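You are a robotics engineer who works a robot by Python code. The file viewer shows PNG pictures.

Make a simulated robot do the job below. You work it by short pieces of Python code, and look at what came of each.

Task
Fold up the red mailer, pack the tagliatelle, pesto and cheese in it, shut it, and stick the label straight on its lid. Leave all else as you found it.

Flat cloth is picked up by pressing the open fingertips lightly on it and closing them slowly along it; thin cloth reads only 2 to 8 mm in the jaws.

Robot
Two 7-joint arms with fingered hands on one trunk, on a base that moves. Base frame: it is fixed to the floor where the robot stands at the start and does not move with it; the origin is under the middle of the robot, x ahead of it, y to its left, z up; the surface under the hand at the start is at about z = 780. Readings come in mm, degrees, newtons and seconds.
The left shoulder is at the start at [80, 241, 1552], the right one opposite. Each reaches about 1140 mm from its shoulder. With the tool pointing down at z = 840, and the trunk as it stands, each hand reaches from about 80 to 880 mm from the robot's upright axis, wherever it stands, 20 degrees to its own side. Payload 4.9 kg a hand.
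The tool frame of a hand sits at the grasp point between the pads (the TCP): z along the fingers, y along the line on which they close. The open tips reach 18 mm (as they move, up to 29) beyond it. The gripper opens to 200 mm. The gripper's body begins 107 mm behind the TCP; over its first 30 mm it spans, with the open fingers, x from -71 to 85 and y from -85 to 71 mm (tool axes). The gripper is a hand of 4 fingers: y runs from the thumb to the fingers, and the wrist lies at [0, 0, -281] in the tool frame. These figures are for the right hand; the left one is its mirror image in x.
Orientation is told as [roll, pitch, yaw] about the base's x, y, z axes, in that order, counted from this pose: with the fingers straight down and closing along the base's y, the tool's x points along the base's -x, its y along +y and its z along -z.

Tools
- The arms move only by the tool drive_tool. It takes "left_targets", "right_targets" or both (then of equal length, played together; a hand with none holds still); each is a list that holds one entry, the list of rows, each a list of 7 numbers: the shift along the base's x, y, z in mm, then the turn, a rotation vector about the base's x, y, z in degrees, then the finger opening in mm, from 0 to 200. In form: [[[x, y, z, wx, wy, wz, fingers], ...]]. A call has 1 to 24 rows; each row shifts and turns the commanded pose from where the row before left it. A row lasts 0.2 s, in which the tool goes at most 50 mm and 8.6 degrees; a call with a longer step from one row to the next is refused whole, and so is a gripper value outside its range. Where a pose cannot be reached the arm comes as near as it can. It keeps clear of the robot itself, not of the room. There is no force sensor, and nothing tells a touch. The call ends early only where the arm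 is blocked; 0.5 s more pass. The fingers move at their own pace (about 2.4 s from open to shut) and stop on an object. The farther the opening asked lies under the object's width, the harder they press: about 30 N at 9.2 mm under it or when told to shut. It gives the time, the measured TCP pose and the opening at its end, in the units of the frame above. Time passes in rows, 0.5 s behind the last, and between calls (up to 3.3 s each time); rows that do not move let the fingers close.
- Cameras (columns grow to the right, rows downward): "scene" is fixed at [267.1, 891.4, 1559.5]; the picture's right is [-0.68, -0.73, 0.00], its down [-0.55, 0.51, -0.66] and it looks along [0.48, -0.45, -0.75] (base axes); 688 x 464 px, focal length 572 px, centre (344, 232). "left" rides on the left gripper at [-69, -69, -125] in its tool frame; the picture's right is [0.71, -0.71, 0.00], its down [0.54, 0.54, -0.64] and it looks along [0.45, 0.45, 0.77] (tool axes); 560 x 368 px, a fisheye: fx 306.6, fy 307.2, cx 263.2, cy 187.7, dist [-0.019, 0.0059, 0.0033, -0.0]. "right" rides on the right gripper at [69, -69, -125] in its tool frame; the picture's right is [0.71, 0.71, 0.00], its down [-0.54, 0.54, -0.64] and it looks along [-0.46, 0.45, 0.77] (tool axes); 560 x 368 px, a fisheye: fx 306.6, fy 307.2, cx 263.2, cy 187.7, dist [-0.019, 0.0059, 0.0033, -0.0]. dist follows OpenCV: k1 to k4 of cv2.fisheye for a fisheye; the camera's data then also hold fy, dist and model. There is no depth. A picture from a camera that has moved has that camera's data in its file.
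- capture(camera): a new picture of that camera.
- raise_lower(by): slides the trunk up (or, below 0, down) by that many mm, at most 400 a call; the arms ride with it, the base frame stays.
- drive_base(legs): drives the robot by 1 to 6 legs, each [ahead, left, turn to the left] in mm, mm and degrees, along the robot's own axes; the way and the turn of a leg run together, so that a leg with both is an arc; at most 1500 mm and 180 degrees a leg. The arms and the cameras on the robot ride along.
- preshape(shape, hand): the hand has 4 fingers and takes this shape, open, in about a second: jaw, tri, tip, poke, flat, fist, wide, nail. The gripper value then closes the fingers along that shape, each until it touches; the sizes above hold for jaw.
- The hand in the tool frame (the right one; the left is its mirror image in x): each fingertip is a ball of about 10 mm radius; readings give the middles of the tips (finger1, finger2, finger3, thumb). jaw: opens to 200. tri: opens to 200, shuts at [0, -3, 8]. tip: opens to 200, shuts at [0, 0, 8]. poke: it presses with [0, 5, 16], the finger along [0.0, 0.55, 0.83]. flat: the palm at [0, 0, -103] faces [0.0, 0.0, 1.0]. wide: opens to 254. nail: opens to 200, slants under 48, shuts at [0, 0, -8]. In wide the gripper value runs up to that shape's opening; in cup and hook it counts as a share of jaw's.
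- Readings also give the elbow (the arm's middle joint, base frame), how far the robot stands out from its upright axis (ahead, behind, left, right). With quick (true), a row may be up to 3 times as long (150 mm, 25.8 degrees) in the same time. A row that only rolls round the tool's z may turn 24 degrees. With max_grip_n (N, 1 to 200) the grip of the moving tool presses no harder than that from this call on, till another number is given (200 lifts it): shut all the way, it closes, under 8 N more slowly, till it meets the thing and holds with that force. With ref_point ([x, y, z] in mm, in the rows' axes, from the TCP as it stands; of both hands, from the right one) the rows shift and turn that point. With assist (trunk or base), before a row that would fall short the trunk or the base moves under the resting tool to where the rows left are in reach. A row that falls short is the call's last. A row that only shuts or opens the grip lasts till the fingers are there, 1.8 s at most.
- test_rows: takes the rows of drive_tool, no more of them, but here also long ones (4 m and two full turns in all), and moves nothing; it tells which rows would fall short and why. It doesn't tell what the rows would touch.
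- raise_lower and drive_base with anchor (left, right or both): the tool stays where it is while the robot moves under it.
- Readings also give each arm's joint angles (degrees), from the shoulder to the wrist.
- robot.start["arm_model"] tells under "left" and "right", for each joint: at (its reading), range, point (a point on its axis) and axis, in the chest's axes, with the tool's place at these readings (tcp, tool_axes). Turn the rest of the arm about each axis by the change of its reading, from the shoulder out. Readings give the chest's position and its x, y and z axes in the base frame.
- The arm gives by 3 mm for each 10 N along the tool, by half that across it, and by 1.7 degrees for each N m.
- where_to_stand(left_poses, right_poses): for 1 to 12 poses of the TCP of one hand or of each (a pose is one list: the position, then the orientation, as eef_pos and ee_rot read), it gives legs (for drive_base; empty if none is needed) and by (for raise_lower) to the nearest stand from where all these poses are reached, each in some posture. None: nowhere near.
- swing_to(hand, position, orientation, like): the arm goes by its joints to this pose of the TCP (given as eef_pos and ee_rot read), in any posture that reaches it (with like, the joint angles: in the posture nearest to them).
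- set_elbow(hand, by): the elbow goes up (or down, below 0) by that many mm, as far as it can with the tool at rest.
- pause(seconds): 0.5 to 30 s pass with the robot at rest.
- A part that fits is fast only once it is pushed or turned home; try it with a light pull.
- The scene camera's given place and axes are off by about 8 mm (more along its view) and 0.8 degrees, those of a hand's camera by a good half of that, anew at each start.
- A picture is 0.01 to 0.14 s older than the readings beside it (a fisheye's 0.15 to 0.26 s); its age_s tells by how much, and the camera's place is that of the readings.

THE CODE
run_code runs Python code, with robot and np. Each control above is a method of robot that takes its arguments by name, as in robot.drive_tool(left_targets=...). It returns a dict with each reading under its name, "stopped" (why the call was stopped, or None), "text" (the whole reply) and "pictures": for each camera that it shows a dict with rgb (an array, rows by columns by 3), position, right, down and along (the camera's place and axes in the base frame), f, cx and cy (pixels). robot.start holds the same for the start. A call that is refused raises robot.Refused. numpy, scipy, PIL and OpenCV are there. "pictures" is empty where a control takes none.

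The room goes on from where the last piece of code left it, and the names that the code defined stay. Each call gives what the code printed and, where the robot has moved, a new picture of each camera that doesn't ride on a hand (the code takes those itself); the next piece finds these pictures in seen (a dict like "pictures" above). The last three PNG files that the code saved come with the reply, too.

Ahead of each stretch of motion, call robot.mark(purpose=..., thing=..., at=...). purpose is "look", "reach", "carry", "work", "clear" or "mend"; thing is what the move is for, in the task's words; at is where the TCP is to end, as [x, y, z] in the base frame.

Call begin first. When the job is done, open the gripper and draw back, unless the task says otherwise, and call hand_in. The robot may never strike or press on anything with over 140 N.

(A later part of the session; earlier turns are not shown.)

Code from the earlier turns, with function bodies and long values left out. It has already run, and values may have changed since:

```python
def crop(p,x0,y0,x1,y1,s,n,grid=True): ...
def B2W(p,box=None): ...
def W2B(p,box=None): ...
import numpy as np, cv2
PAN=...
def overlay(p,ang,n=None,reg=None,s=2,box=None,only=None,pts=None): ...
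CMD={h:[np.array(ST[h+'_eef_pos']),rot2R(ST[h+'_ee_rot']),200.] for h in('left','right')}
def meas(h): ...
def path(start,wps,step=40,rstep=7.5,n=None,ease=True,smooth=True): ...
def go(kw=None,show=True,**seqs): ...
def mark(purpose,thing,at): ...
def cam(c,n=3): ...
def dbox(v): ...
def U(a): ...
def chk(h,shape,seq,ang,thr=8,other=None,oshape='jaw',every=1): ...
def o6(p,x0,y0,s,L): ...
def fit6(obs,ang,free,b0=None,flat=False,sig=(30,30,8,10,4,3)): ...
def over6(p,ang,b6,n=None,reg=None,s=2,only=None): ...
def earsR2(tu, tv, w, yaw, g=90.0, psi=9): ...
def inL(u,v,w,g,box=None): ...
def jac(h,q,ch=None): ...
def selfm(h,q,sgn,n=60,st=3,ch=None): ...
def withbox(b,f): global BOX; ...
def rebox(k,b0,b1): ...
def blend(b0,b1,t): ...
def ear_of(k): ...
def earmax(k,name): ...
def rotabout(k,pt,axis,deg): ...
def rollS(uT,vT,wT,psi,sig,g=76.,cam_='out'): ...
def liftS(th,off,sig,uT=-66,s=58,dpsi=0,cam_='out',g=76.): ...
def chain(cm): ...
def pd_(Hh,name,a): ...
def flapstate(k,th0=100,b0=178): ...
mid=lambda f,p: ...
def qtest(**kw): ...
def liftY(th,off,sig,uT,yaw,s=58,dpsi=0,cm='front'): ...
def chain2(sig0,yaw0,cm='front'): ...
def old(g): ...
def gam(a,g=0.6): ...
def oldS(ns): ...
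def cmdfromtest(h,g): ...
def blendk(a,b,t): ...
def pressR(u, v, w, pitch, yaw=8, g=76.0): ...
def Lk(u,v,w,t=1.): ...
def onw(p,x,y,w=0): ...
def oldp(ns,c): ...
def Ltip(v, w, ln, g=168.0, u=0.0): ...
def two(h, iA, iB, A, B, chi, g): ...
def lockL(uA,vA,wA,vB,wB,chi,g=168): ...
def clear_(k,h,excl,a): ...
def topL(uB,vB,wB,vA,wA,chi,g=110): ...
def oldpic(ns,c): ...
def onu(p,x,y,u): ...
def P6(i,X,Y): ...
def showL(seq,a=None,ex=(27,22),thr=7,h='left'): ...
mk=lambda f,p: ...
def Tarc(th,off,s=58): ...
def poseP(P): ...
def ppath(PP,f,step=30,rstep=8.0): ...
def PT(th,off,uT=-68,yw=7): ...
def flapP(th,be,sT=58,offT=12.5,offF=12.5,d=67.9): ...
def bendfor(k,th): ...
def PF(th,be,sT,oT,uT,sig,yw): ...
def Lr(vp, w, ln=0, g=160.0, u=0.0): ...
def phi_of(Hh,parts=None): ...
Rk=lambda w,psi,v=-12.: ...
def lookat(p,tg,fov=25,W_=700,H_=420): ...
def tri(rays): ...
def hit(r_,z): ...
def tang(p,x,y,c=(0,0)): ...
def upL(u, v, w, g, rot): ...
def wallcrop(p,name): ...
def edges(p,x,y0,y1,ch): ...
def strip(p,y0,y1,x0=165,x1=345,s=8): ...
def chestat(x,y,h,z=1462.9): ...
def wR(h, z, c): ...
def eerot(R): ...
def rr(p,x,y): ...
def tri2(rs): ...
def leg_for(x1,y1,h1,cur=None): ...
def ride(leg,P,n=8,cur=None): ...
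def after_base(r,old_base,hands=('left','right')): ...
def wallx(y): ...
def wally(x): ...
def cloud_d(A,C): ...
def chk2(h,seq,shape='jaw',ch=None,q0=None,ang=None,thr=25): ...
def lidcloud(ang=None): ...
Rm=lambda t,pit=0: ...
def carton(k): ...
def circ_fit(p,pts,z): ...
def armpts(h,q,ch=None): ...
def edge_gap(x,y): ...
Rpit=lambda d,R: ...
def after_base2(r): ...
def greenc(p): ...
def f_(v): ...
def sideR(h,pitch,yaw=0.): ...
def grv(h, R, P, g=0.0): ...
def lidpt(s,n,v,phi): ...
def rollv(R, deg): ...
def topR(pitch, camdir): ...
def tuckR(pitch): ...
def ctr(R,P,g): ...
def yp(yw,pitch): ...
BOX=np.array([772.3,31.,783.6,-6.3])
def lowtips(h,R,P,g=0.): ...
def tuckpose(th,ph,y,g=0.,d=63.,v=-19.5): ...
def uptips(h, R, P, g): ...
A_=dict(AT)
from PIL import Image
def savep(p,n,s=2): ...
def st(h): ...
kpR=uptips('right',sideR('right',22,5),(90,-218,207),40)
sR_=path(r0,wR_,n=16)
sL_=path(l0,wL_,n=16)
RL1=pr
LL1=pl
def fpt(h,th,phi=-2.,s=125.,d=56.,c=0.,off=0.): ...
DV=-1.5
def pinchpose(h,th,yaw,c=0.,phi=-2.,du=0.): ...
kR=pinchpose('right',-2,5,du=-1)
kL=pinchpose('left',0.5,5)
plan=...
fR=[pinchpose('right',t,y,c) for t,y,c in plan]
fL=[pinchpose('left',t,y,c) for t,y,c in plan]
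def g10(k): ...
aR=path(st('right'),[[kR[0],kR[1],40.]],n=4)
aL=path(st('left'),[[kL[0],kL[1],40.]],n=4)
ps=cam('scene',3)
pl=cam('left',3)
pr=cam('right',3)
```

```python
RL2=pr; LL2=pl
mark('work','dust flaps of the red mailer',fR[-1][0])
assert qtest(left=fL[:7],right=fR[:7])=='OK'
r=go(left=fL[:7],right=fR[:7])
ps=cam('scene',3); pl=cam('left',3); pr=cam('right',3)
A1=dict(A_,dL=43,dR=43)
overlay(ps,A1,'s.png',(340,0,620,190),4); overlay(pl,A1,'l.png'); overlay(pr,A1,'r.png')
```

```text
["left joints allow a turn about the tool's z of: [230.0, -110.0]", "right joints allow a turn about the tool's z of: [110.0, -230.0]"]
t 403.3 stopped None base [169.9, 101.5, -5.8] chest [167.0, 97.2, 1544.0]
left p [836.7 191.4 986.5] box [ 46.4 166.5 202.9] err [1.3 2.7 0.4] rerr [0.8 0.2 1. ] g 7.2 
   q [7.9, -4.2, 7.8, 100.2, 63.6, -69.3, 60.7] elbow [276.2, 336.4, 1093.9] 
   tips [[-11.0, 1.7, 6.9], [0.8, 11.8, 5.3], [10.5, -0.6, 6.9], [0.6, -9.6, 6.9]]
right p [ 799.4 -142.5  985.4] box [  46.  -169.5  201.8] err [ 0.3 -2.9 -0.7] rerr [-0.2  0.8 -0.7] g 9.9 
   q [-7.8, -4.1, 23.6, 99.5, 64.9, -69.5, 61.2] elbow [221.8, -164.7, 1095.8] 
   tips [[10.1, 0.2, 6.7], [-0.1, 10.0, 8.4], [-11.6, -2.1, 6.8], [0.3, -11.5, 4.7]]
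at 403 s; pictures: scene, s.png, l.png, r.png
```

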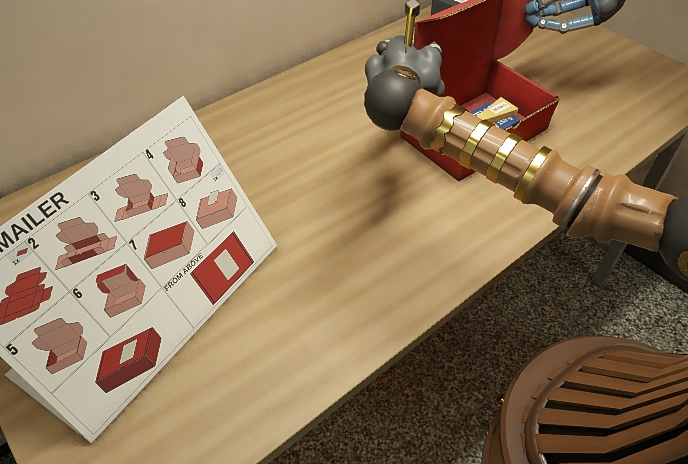

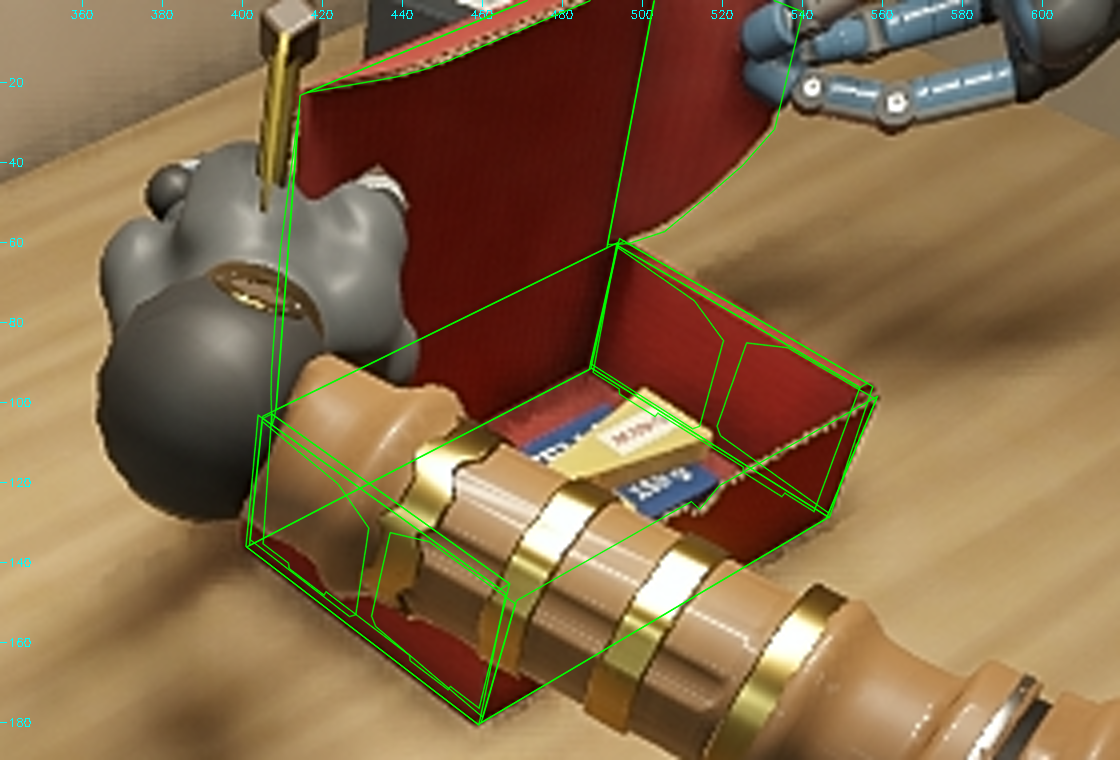

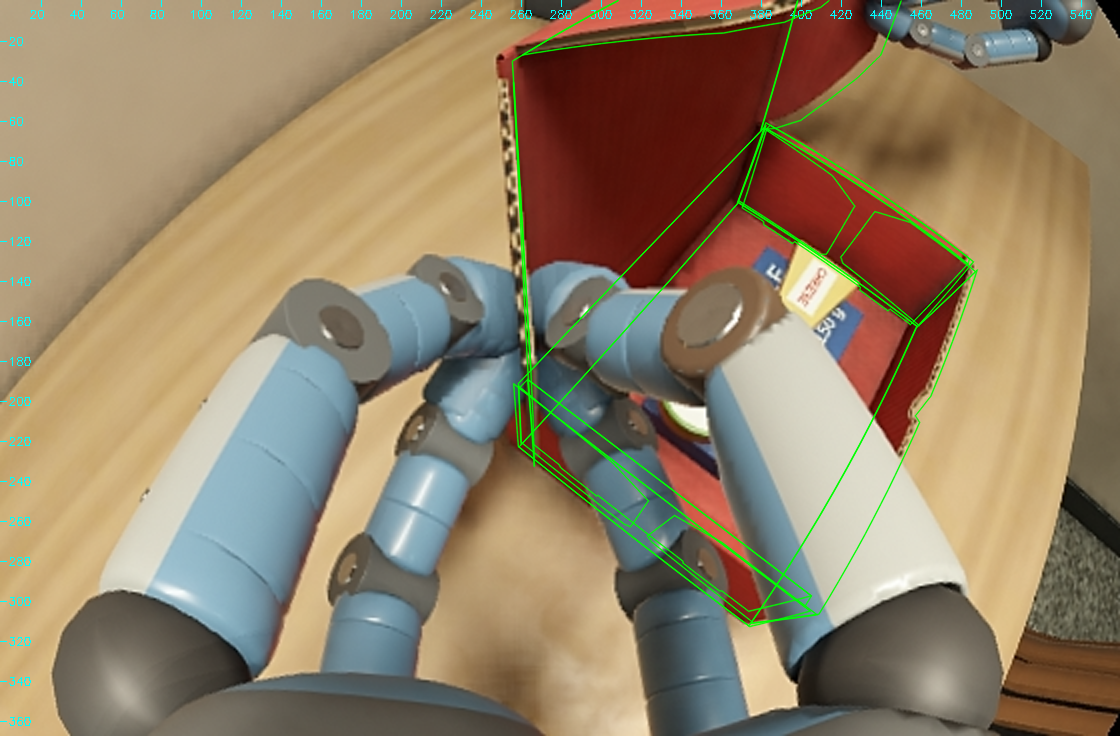

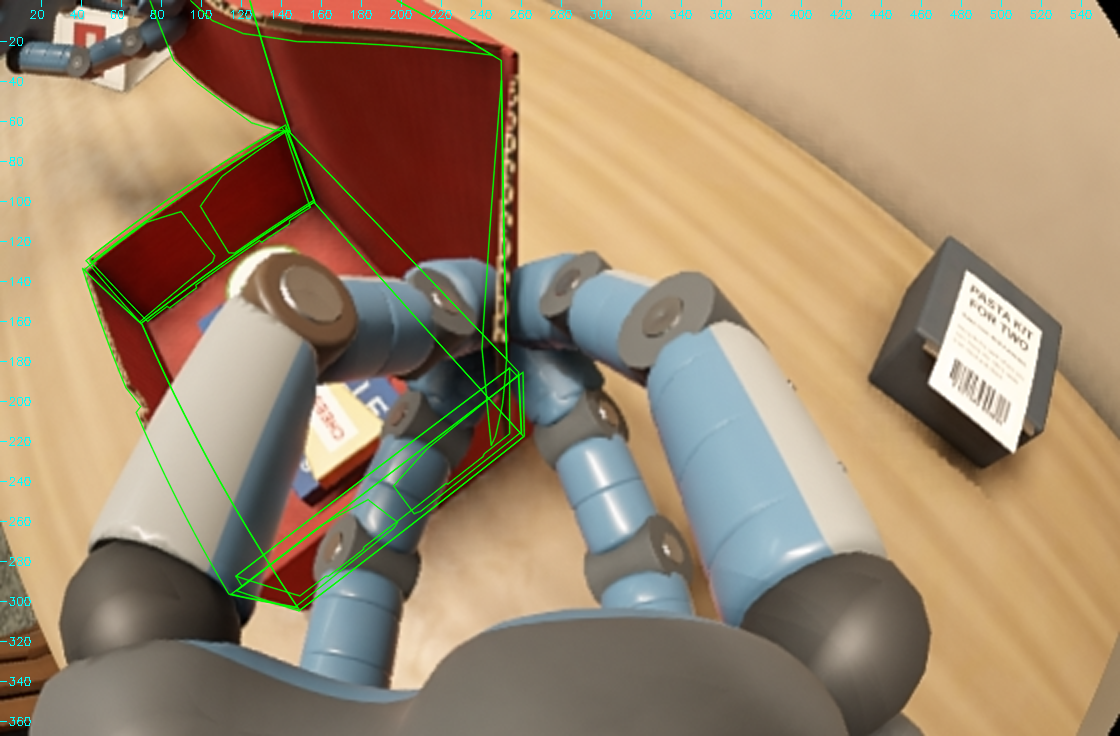

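```python
RL3=pr; LL3=pl
assert qtest(left=fL[7:],right=fR[7:])=='OK'
r=go(left=fL[7:],right=fR[7:])
ps=cam('scene',3); pl=cam('left',3); pr=cam('right',3)
A1=dict(A_,dL=81,dR=81)
overlay(ps,A1,'s.png',(340,0,620,190),4); overlay(pl,A1,'l.png'); overlay(pr,A1,'r.png')
```

```text
["left joints allow a turn about the tool's z of: [230.0, -110.0]", "right joints allow a turn about the tool's z of: [110.0, -230.0]"]
t 405.2 stopped None base [169.9, 101.5, -5.8] chest [166.0, 98.5, 1543.8]
left p [818.  168.9 989.2] box [ 30.3 142.1 205.6] err [3.  9.9 2.5] rerr [ 1.3 -0.3  3. ] g 6.5 
   q [6.4, -8.4, 5.5, 104.6, 61.4, -63.1, 63.8] elbow [242.9, 331.4, 1097.8] 
   tips [[-10.6, 6.1, 7.2], [1.4, 12.7, 6.5], [12.1, -4.1, 8.9], [0.5, -12.5, 7.8]]
right p [ 787.  -118.7  988.1] box [  31.  -147.2  204.5] err [  1.3 -12.5   1.4] rerr [-0.6  0.1 -2.8] g 9.5 
   q [-9.5, -8.9, 20.1, 104.2, 63.7, -61.5, 64.7] elbow [186.0, -168.1, 1096.0] 
   tips [[10.5, 4.6, 6.9], [-1.5, 10.8, 7.5], [-12.4, -6.2, 7.8], [-0.1, -14.1, 7.0]]
at 405 s; pictures: scene, s.png, l.png, r.png
```

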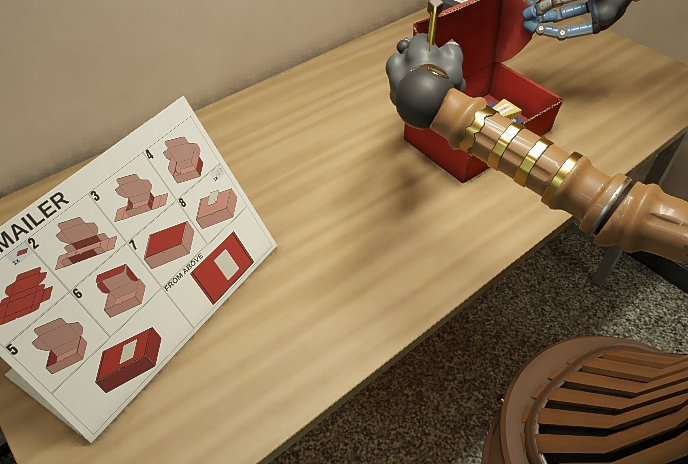

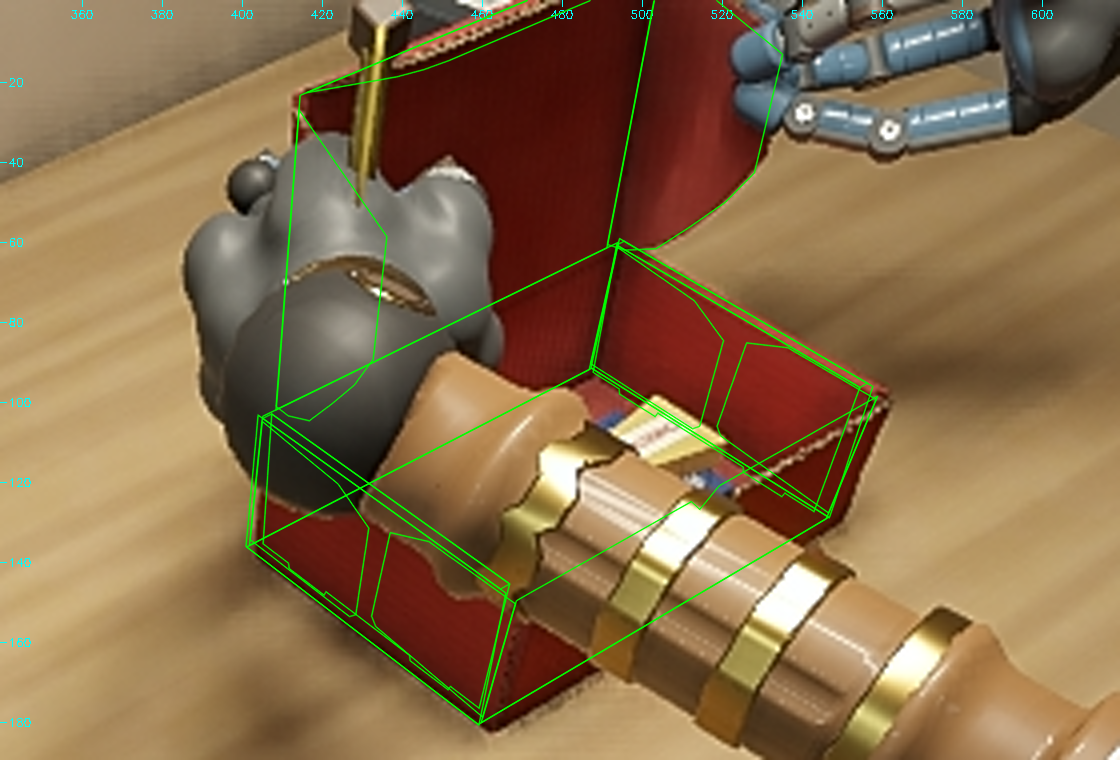

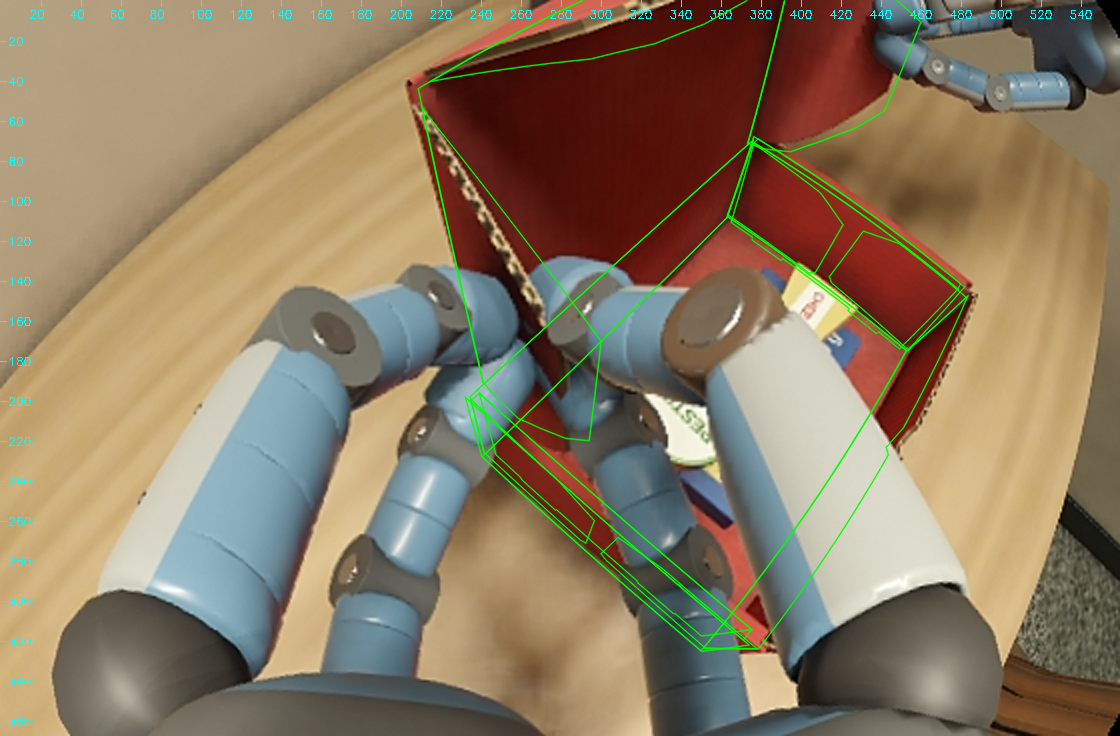

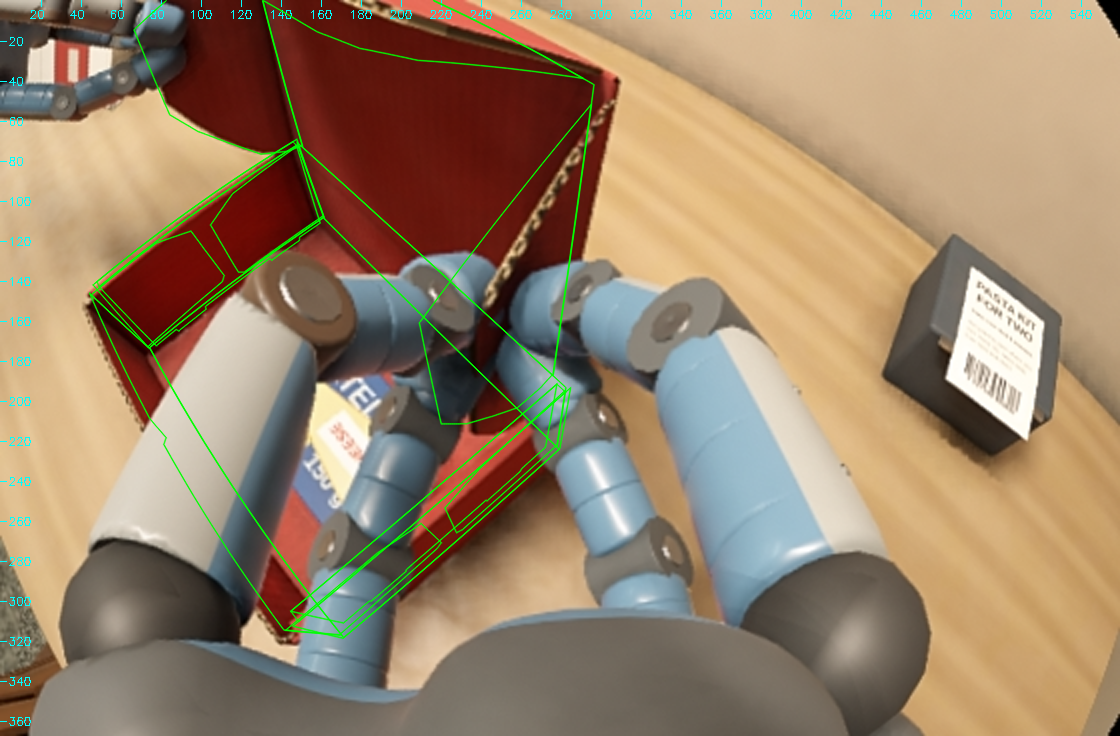

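```python
RL4=pr; LL4=pl; SS4=ps
print(PAN['dL']); print(PAN['dR']); print(PAN['tuck']); print(PAN['lid']); print(PAN['F']); print(PAN['sL']); print(PAN['iL'])
crop(pl,180,0,500,250,4,'l.png'); crop(pr,30,0,350,250,4,'r.png'); crop(ps,380,0,580,190,6,'s.png')
```

```text
('lid', (0, 121), (0, 1), [(171, 121), (172, 132), (180, 150), (200, 167), (220, 183), (241, 195), (304, 195), (330, 121)])
('lid', (0, -121), (0, -1), [(171, -121), (172, -132), (180, -150), (200, -167), (220, -183), (241, -195), (304, -195), (330, -121)])
('lid', (337, 0), (1, 0), [(337, -117), (398, -117), (409, -111), (413, -100), (413, 100), (409, 111), (398, 117), (337, 117)])
('B', (169, 0), (1, 0), [(169, -121), (337, -121), (337, 121), (169, 121)])
('floor', (-86, 0), (-1, 0), [(-86, -130), (-168, -130), (-168, -10), (-158, 0), (-168, 10), (-168, 130), (-86, 130)])
('oL', (0, 216), (0, 1), [(-83, 216), (83, 216), (83, 222), (-83, 222)])
('sL', (0, 222), (0, 1), [(-83, 222), (83, 222), (80, 303), (60, 303), (59, 306), (32, 306), (31, 303), (-31, 303), (-32, 306), (-59, 306), (-60, 303), (-80, 303)])
at 405 s; pictures: l.png, r.png, s.png
```

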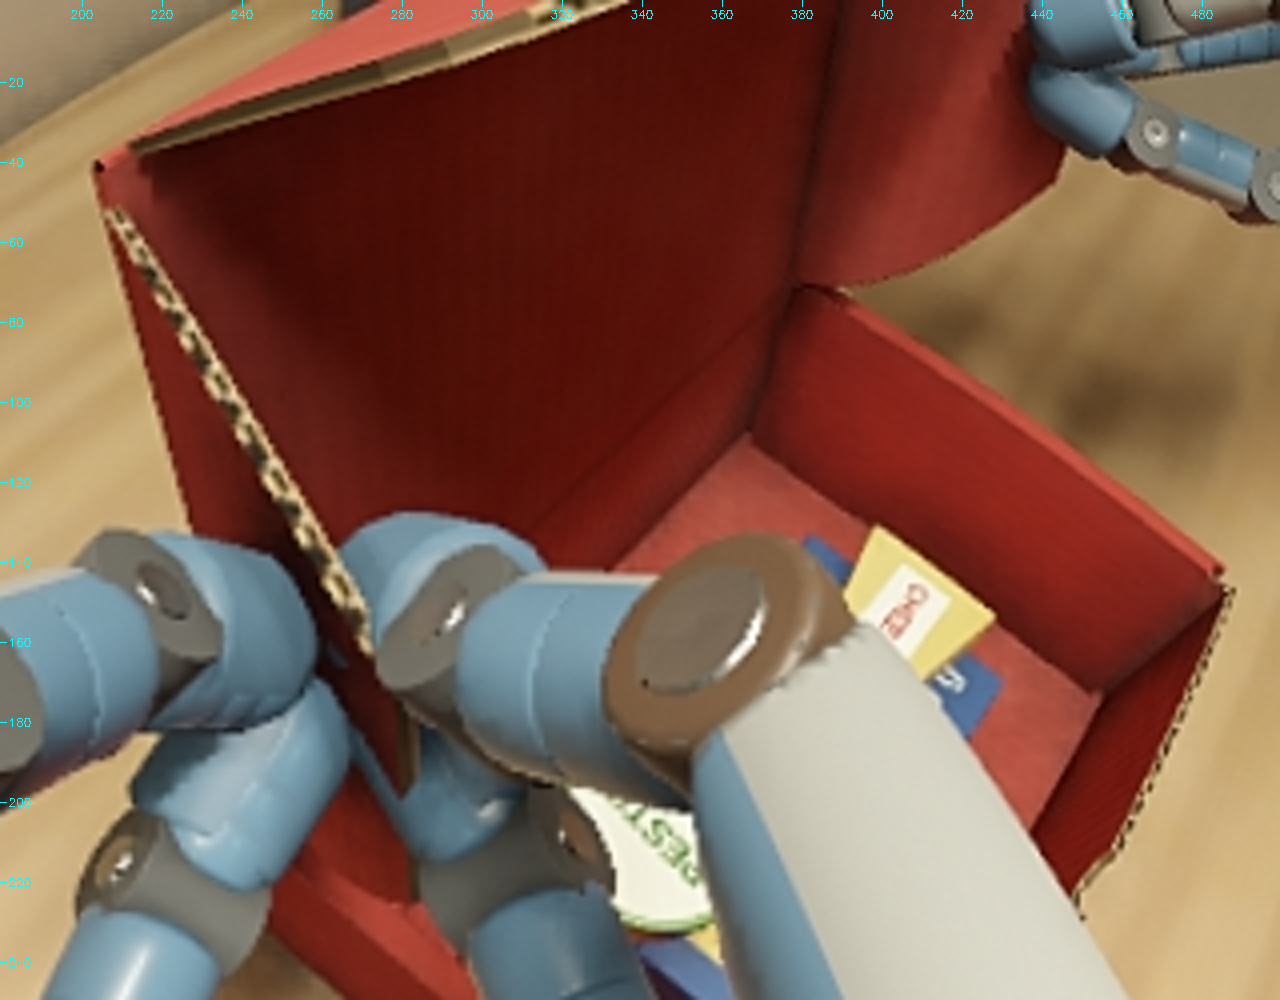

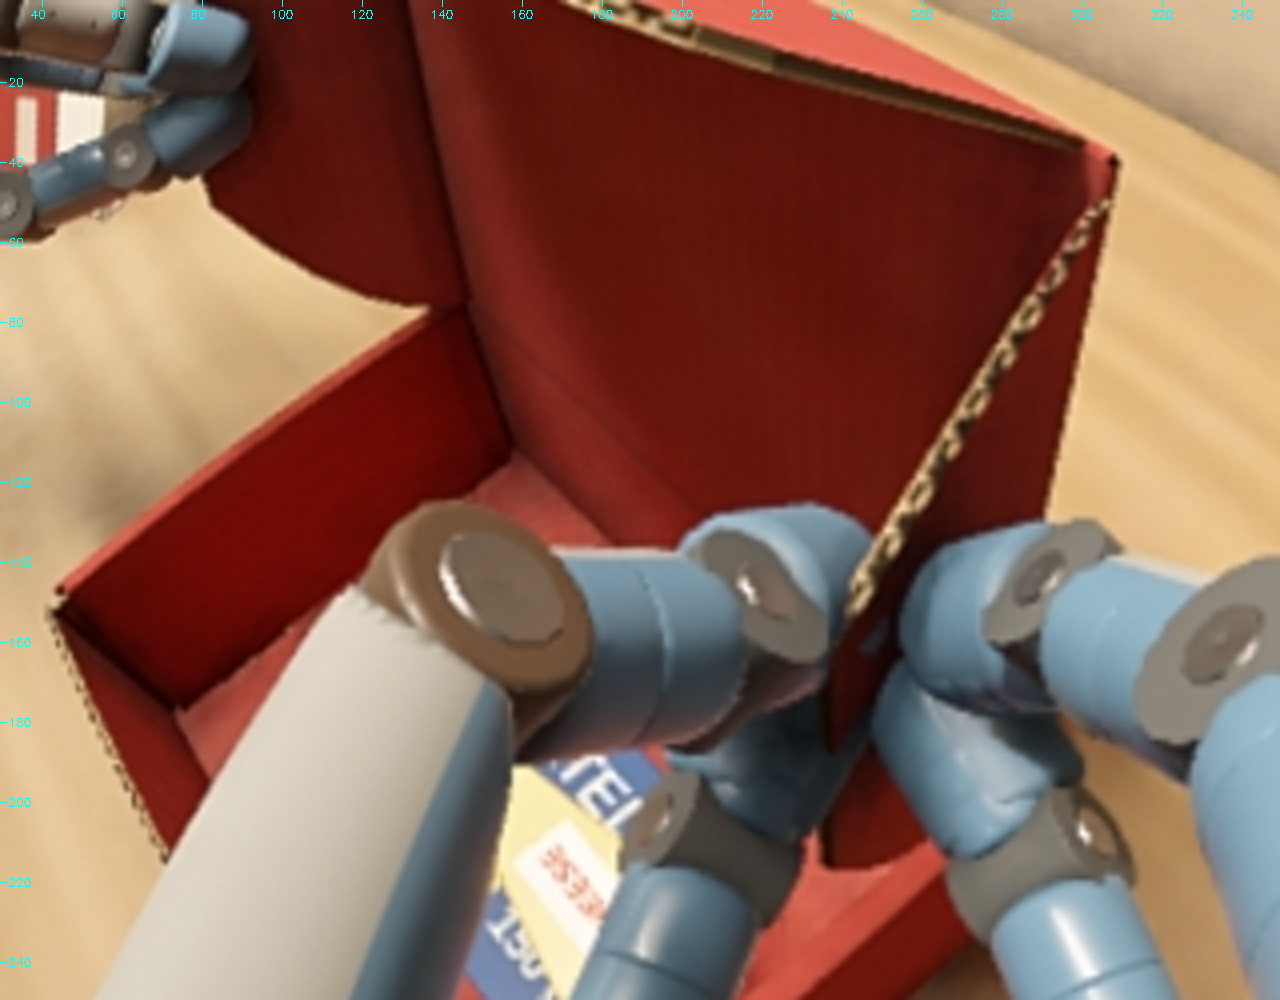

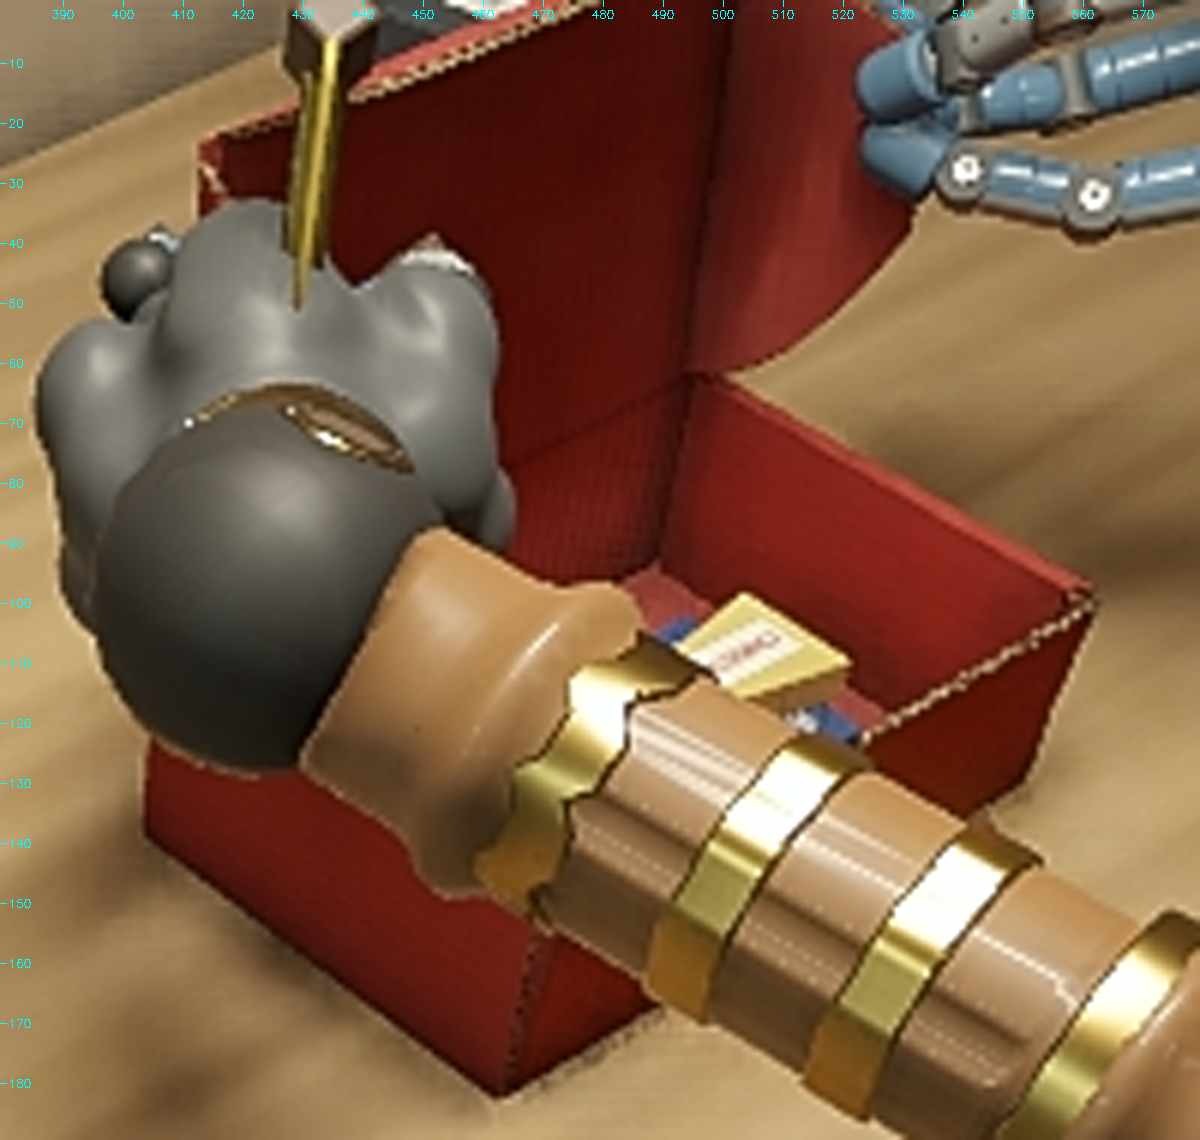

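```python
obs=o6(pl,180,0,4,[('lid',(337,121,0),99,163),('dL',(330,121,0),112,210),('dL',(304,195,0),368,650),('dL',(241,195,0),412,900),('dR',(241,-195,0),1057,182),('floor',(86,-124.5,0),750,432),('floor',(-86,-124.5,0),1095,692),('F',(-168,-130,0),1230,592),('lid',(169,-121,0),795,287)])
obs+=o6(pr,30,0,4,[('lid',(337,-121,0),1116,160),('dR',(330,-121,0),1106,203),('dR',(304,-195,0),850,615),('dR',(241,-195,0),826,865),('dL',(241,195,0),210,203),('floor',(86,124.5,0),515,450),('floor',(-86,124.5,0),177,708),('F',(-168,130,0),52,605),('lid',(169,121,0),468,302)])
obs+=o6(ps,380,0,6,[('lid',(337,121,0),203,146),('floor',(86,-124.5,0),660,567),('F',(-168,-130,0),1096,602),('floor',(86,132,0),145,830),('floor',(-87,132,0),502,1100),('floor',(-87,-132,0),1025,780)])
b6,A2=fit6(obs,dict(A_,dL=70,dR=70),['lid','dL','dR','F'],flat=True)
ims=[]
for p in (RL1,RL2,RL3,RL4):
    im,fn=lookat(p,B2W((-5,124,5)),fov=30,W_=640,H_=240); ims.append(np.asarray(im))
ims2=[]
for p in (LL1,LL2,LL3,LL4):
    im,fn=lookat(p,B2W((-5,-124,5)),fov=30,W_=640,H_=240); ims2.append(np.asarray(im))
Image.fromarray(np.hstack([np.vstack(ims),np.vstack(ims2)]).astype(np.uint8)).save('a.png')
```

```text
b6 [765.42  28.81 783.6   -5.76   0.     0.  ] sd [0.8  0.61 9.6  0.17 4.8  3.6 ] {'lid': (-7.3, 0.4), 'dL': (71.1, 0.7), 'dR': (72.8, 0.8), 'F': (86.6, 1.0)} res [2.3 3.7 5.5 0.6 0.3 4.7 6.1 0.5 2.4 2.  2.7 6.1 1.2 0.9 2.6 4.5 1.5 1.7 2.3 2.1 1.1 0.6 0.8 0.3]
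at 405 s; pictures: a.png
```

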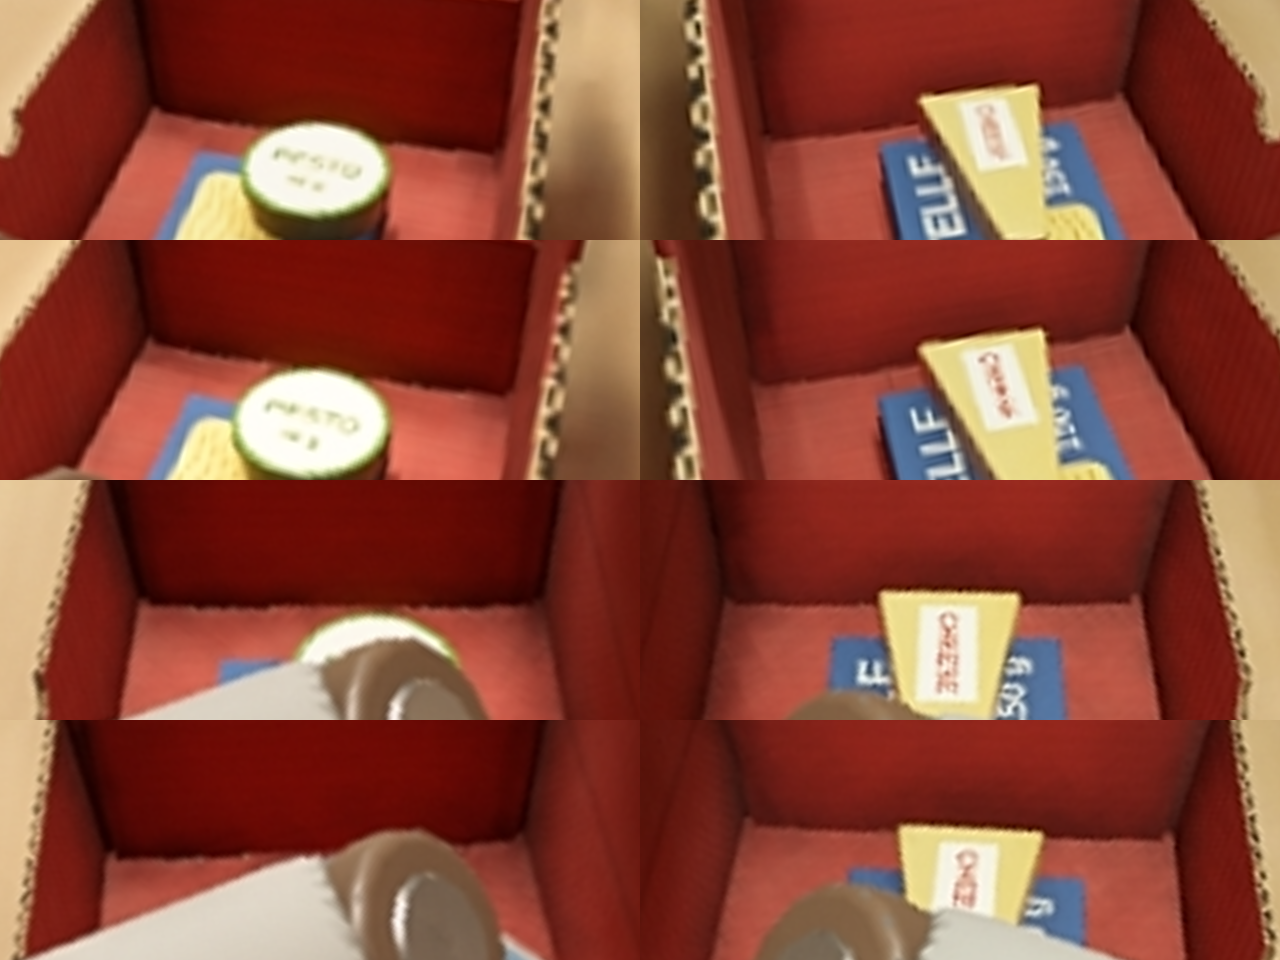

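```python
BOX_old=BOX.copy(); BOX[:]=b6[:4]
def flapco(h,P,th,phi):
    # box point -> (s,d,off) of the flap
    sg=1 if h=='left' else -1; a=np.radians(phi); du,dw=P[0]-86,P[2]-83
    s=-du*np.sin(a)+dw*np.cos(a); n=-du*np.cos(a)-dw*np.sin(a); y=sg*P[1]-121; t=np.radians(th)
    return np.array([s,n*np.sin(t)+y*np.cos(t),-n*np.cos(t)+y*np.sin(t)])
print(r.keys())
for h in ('left','right'):
    m=meas(h); print(h,m)
```

```text
dict_keys(['stopped', 'text', 'time_s', 'left_eef_pos', 'left_ee_rot', 'left_gripper_width', 'left_shape', 'left_fingertips', 'left_joint angles', 'left_elbow', 'right_eef_pos', 'right_ee_rot', 'right_gripper_width', 'right_shape', 'right_fingertips', 'right_joint angles', 'right_elbow', "left joints allow a turn about the tool's z of", "right joints allow a turn about the tool's z of", 'trunk travel left (down, up)', 'robot x, y, heading', 'stands out', 'chest position', 'chest axes', 'pictures'])
left (array([818. , 168.9, 989.2]), array([[-0.72,  0.4 ,  0.57],
       [-0.21,  0.66, -0.73],
       [-0.66, -0.64, -0.39]]))
right (array([ 787. , -118.7,  988.1]), array([[ 0.66,  0.25,  0.71],
       [-0.37, -0.72,  0.59],
       [ 0.66, -0.65, -0.38]]))
at 405 s; pictures: none, as the robot has not moved
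```

```python
def tipsB(h,r):
    p,R=meas(h); T=r[h+'_fingertips']
    T=np.array(list(T.values()) if isinstance(T,dict) else T,float)
    return np.array([W2B(p+R@t) for t in T])
for h,k in (('left','dL'),('right','dR')):
    T=tipsB(h,r)
    for t in T: print(h,t.round(1),flapco(h,t,A2[k],A2['lid']).round(1))
print(r['left_fingertips'])
over6(pl,A2,b6,'l.png',(180,0,500,250),4); over6(pr,A2,b6,'r.png',(30,0,350,250),4)
```

```text
left [ 52.2 147.1 205.9] [117.7  54.9   8.8]
left [ 45.7 148.8 194. ] [105.   60.2   8.8]
left [ 34.2 132.5 196.7] [106.2  66.  -10.4]
left [ 38.7 130.7 210.2] [120.2  62.8 -11.2]
right [  49.5 -146.4  205.8] [117.2  57.    8.9]
right [  43.6 -146.7  193.6] [104.4  61.2   8. ]
right [  30.8 -131.5  197.4] [106.4  69.3 -10.4]
right [  36.2 -130.2  210.9] [120.5  65.4 -10.6]
[[-10.6, 6.1, 7.2], [1.4, 12.7, 6.5], [12.1, -4.1, 8.9], [0.5, -12.5, 7.8]]
at 405 s; pictures: l.png, r.png
```

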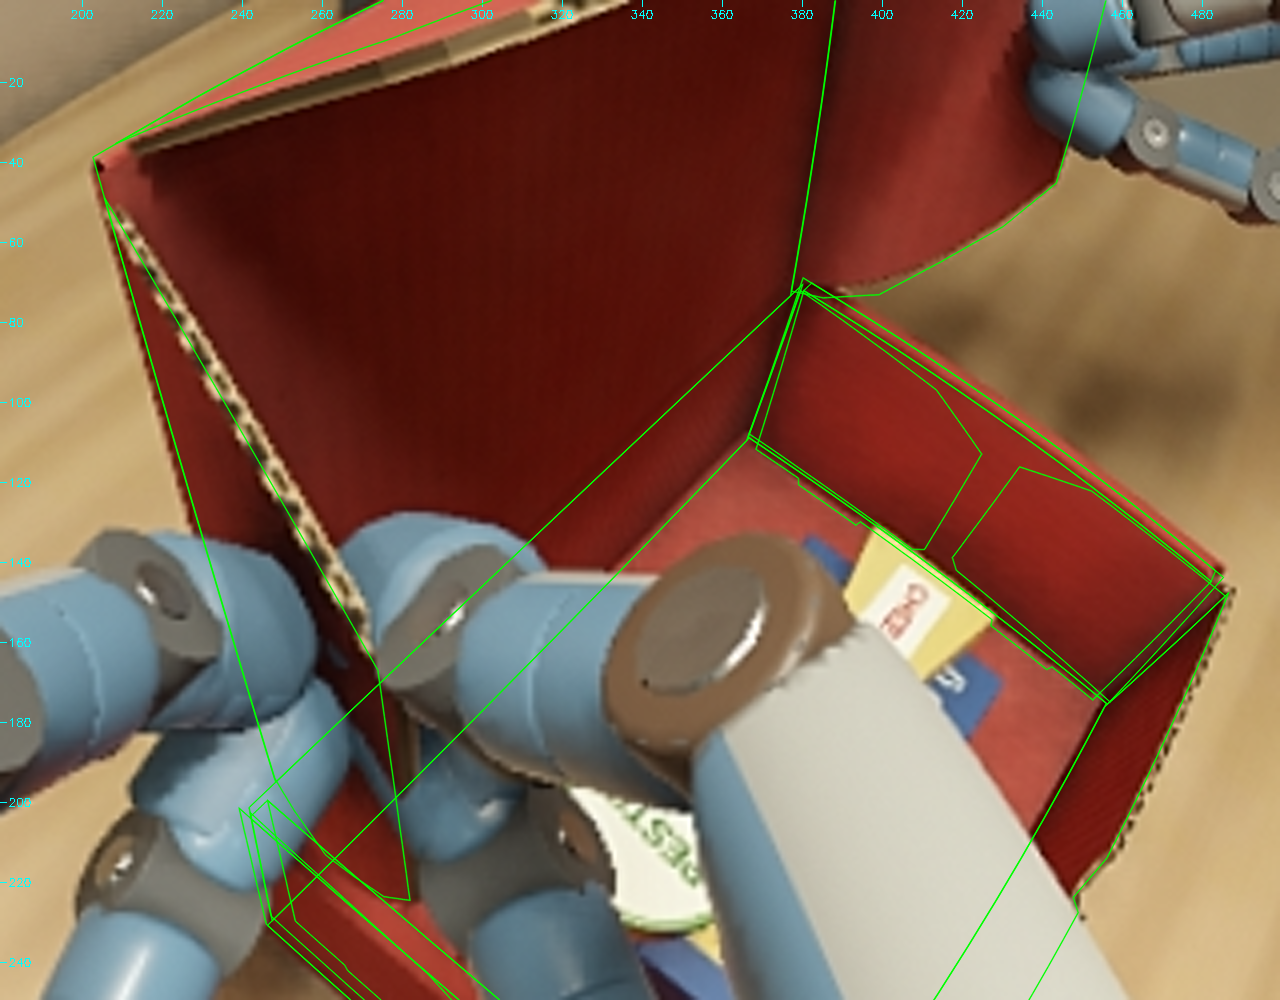

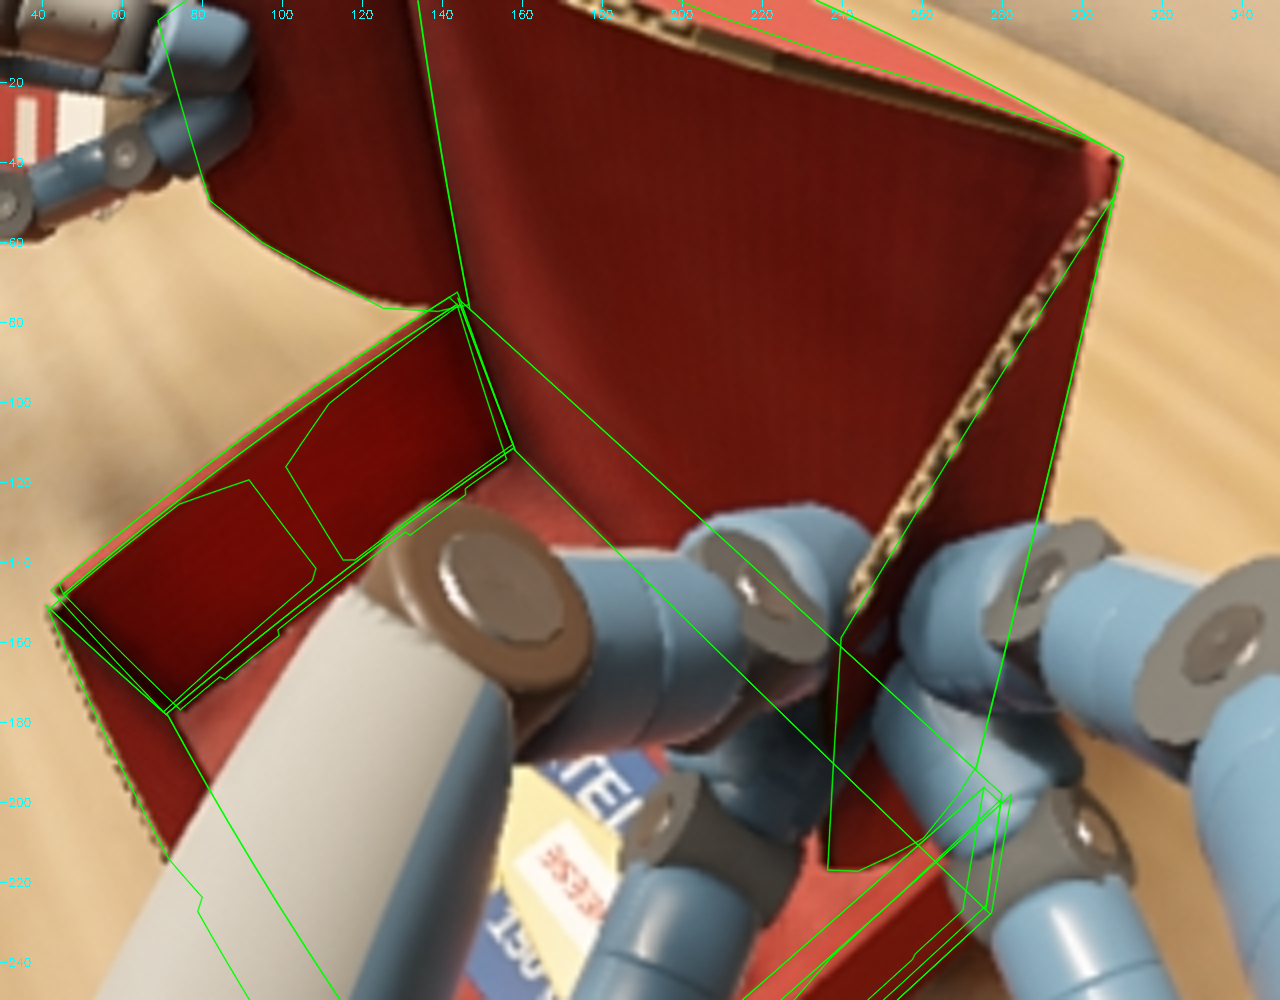

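```python
def f1pose(h,R,P,g,gcmd=None):
    mx=1 if h=='right' else -1
    return [B2W(P)-R@np.array([mx*(g/2+10),0,8.3]),R,float(g if gcmd is None else gcmd)]
for h in ('left','right'):
    mx=1 if h=='right' else -1
    P=W2B(CMD[h][0]+CMD[h][1]@np.array([mx*11,0,7.5])); print(h,P.round(1),flapco(h,P,72,-7.3).round(1))
# th, yaw, g, d, phi, c
tr=[(77,42,3,56,-7,11),(81,42,12,55.5,-6.5,9.5),(84,40,21,55,-6,8.5),(87,36,30,54,-5,8),(89,30,39,52.5,-4,7.5),(91,23,47,51,-3,7),(93,16,53,49.5,-2,7),(95,10,56,48,-1.5,7),(97,6,56,47,-1,7),(98,4,56,46.5,-1,7)]
def trseq(h):
    o=[]
    for i,(t,y,g,d,ph,c) in enumerate(tr):
        o.append(f1pose(h,sideR(h,22,y),fpt(h,t,ph,s=117.5,d=d,c=c,off=9),g,0. if i==0 else g))
    return o
tL=trseq('left'); tR=trseq('right')
for h,seq in (('left',tL),('right',tR)):
    sg=1 if h=='left' else -1
    print(h,W2B(CMD[h][0]).round(1))
    chk(h,'jaw',[[k[0]+dbox((0,sg*x[5],0)),k[1],max(k[2],3)] for k,x in zip(seq,tr)],lambda i:dict(A2,dL=tr[i][0],dR=tr[i][0],lid=tr[i][4]),thr=25)
print(qtest(left=tL,right=tR))
```

```text
left [ 48.6 132.1 207.5] [118.7  53.7  -5.8]
right [  46.1 -130.1  207.5] [118.4  55.4  -8.5]
left [ 36.3 134.5 203.1]
0 [ 35. 145. 202.] 3 {'dL': (-9.9, 27)} tab 177 11 
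1 [ 30. 140. 198.] 12 {'dL': (-7.6, 27)} tab 171 11 
2 [ 25. 136. 195.] 21 {'dL': (-4.8, 27)} tab 165 11 
3 [ 20. 134. 191.] 30 {'dL': (-3.1, 7)} tab 158 11 
4 [ 16. 134. 188.] 39 {'dL': (-3.1, 7)} tab 151 11 
5 [ 13. 135. 184.] 47 {'dL': (-3.2, 7)} tab 145 11 
6 [ 11. 137. 181.] 53 {'dL': (-3.2, 7)} tab 141 11 
7 [ 11. 139. 180.] 56 {'dL': (-3.3, 7)} tab 139 11 
8 [ 12. 139. 180.] 56 {'dL': (-3.3, 7)} tab 138 11 
9 [ 13. 139. 180.] 56 {'dL': (-3.4, 7)} tab 138 11 
right [  33.8 -132.3  203.1]
0 [  35. -145.  202.] 3 {'dR': (-9.9, 27)} tab 177 11 
1 [  30. -140.  198.] 12 {'dR': (-7.6, 27)} tab 171 11 
2 [  25. -136.  195.] 21 {'dR': (-4.8, 27)} tab 165 11 
3 [  20. -134.  191.] 30 {'dR': (-3.1, 7)} tab 158 11 
4 [  16. -134.  188.] 39 {'dR': (-3.1, 7)} tab 151 11 
5 [  13. -135.  184.] 47 {'dR': (-3.2, 7)} tab 145 11 
6 [  11. -137.  181.] 53 {'dR': (-3.2, 7)} tab 141 11 
7 [  11. -139.  180.] 56 {'dR': (-3.3, 7)} tab 139 11 
8 [  12. -139.  180.] 56 {'dR': (-3.3, 7)} tab 138 11 
9 [  13. -139.  180.] 56 {'dR': (-3.4, 7)} tab 138 11 
OK
at 405 s; pictures: scene
```

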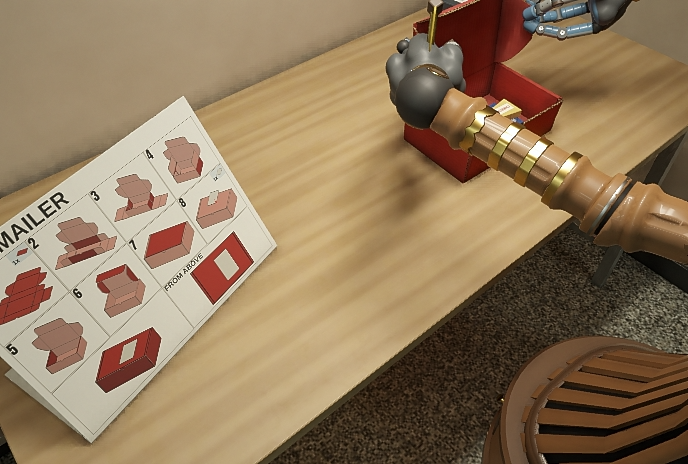

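```python
mark('work','dust flaps of the red mailer',tR[-1][0])
r=go(left=tL[:5],right=tR[:5])
ps=cam('scene',3); pl=cam('left',3); pr=cam('right',3)
A3=dict(A2,dL=89,dR=89,lid=-4,tuck=60)
overlay(ps,A3,'s.png',(340,0,620,190),4); overlay(pl,A3,'l.png'); overlay(pr,A3,'r.png')
for h,k in (('left','dL'),('right','dR')):
    t=tipsB(h,r)[0]; print(h,t.round(1),flapco(h,t,A3[k],A3['lid']).round(1))
```

```text
["left joints allow a turn about the tool's z of: [220.0, -110.0]", "right joints allow a turn about the tool's z of: [110.0, -220.0]"]
t 406.6 stopped None base [170.1, 101.5, -5.9] chest [168.6, 98.0, 1543.0]
left p [795.2 154.9 970.4] box [ 17.  128.4 186.8] err [ 1.   1.9 -0.8] rerr [ 0.7 -0.1  0.9] g 48.4 
   q [6.4, -5.1, 7.4, 98.8, 66.2, -75.0, 55.0] elbow [268.8, 334.3, 1095.7] 
   tips [[-35.3, -2.0, 7.9], [0.3, 28.6, 7.8], [32.8, 3.0, 8.1], [0.2, -34.7, 8.1]]
right p [ 771.8 -100.5  970.6] box [  19.3 -128.   187. ] err [ 3.  -1.9 -0.6] rerr [ 0.3  0.7 -0.8] g 47.6 
   q [-8.8, -3.9, 22.9, 97.1, 67.8, -76.4, 55.2] elbow [222.9, -166.9, 1095.9] 
   tips [[36.8, -1.5, 9.1], [0.2, 29.2, 7.8], [-31.9, 2.0, 8.6], [-0.8, -33.6, 8.6]]
left [ 46.  125.5 208.3] [122.2  48.7   3.7]
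right [  50.6 -124.9  208.3] [122.5  44.2   3.1]
at 408 s; pictures: scene, s.png, l.png, r.png
```

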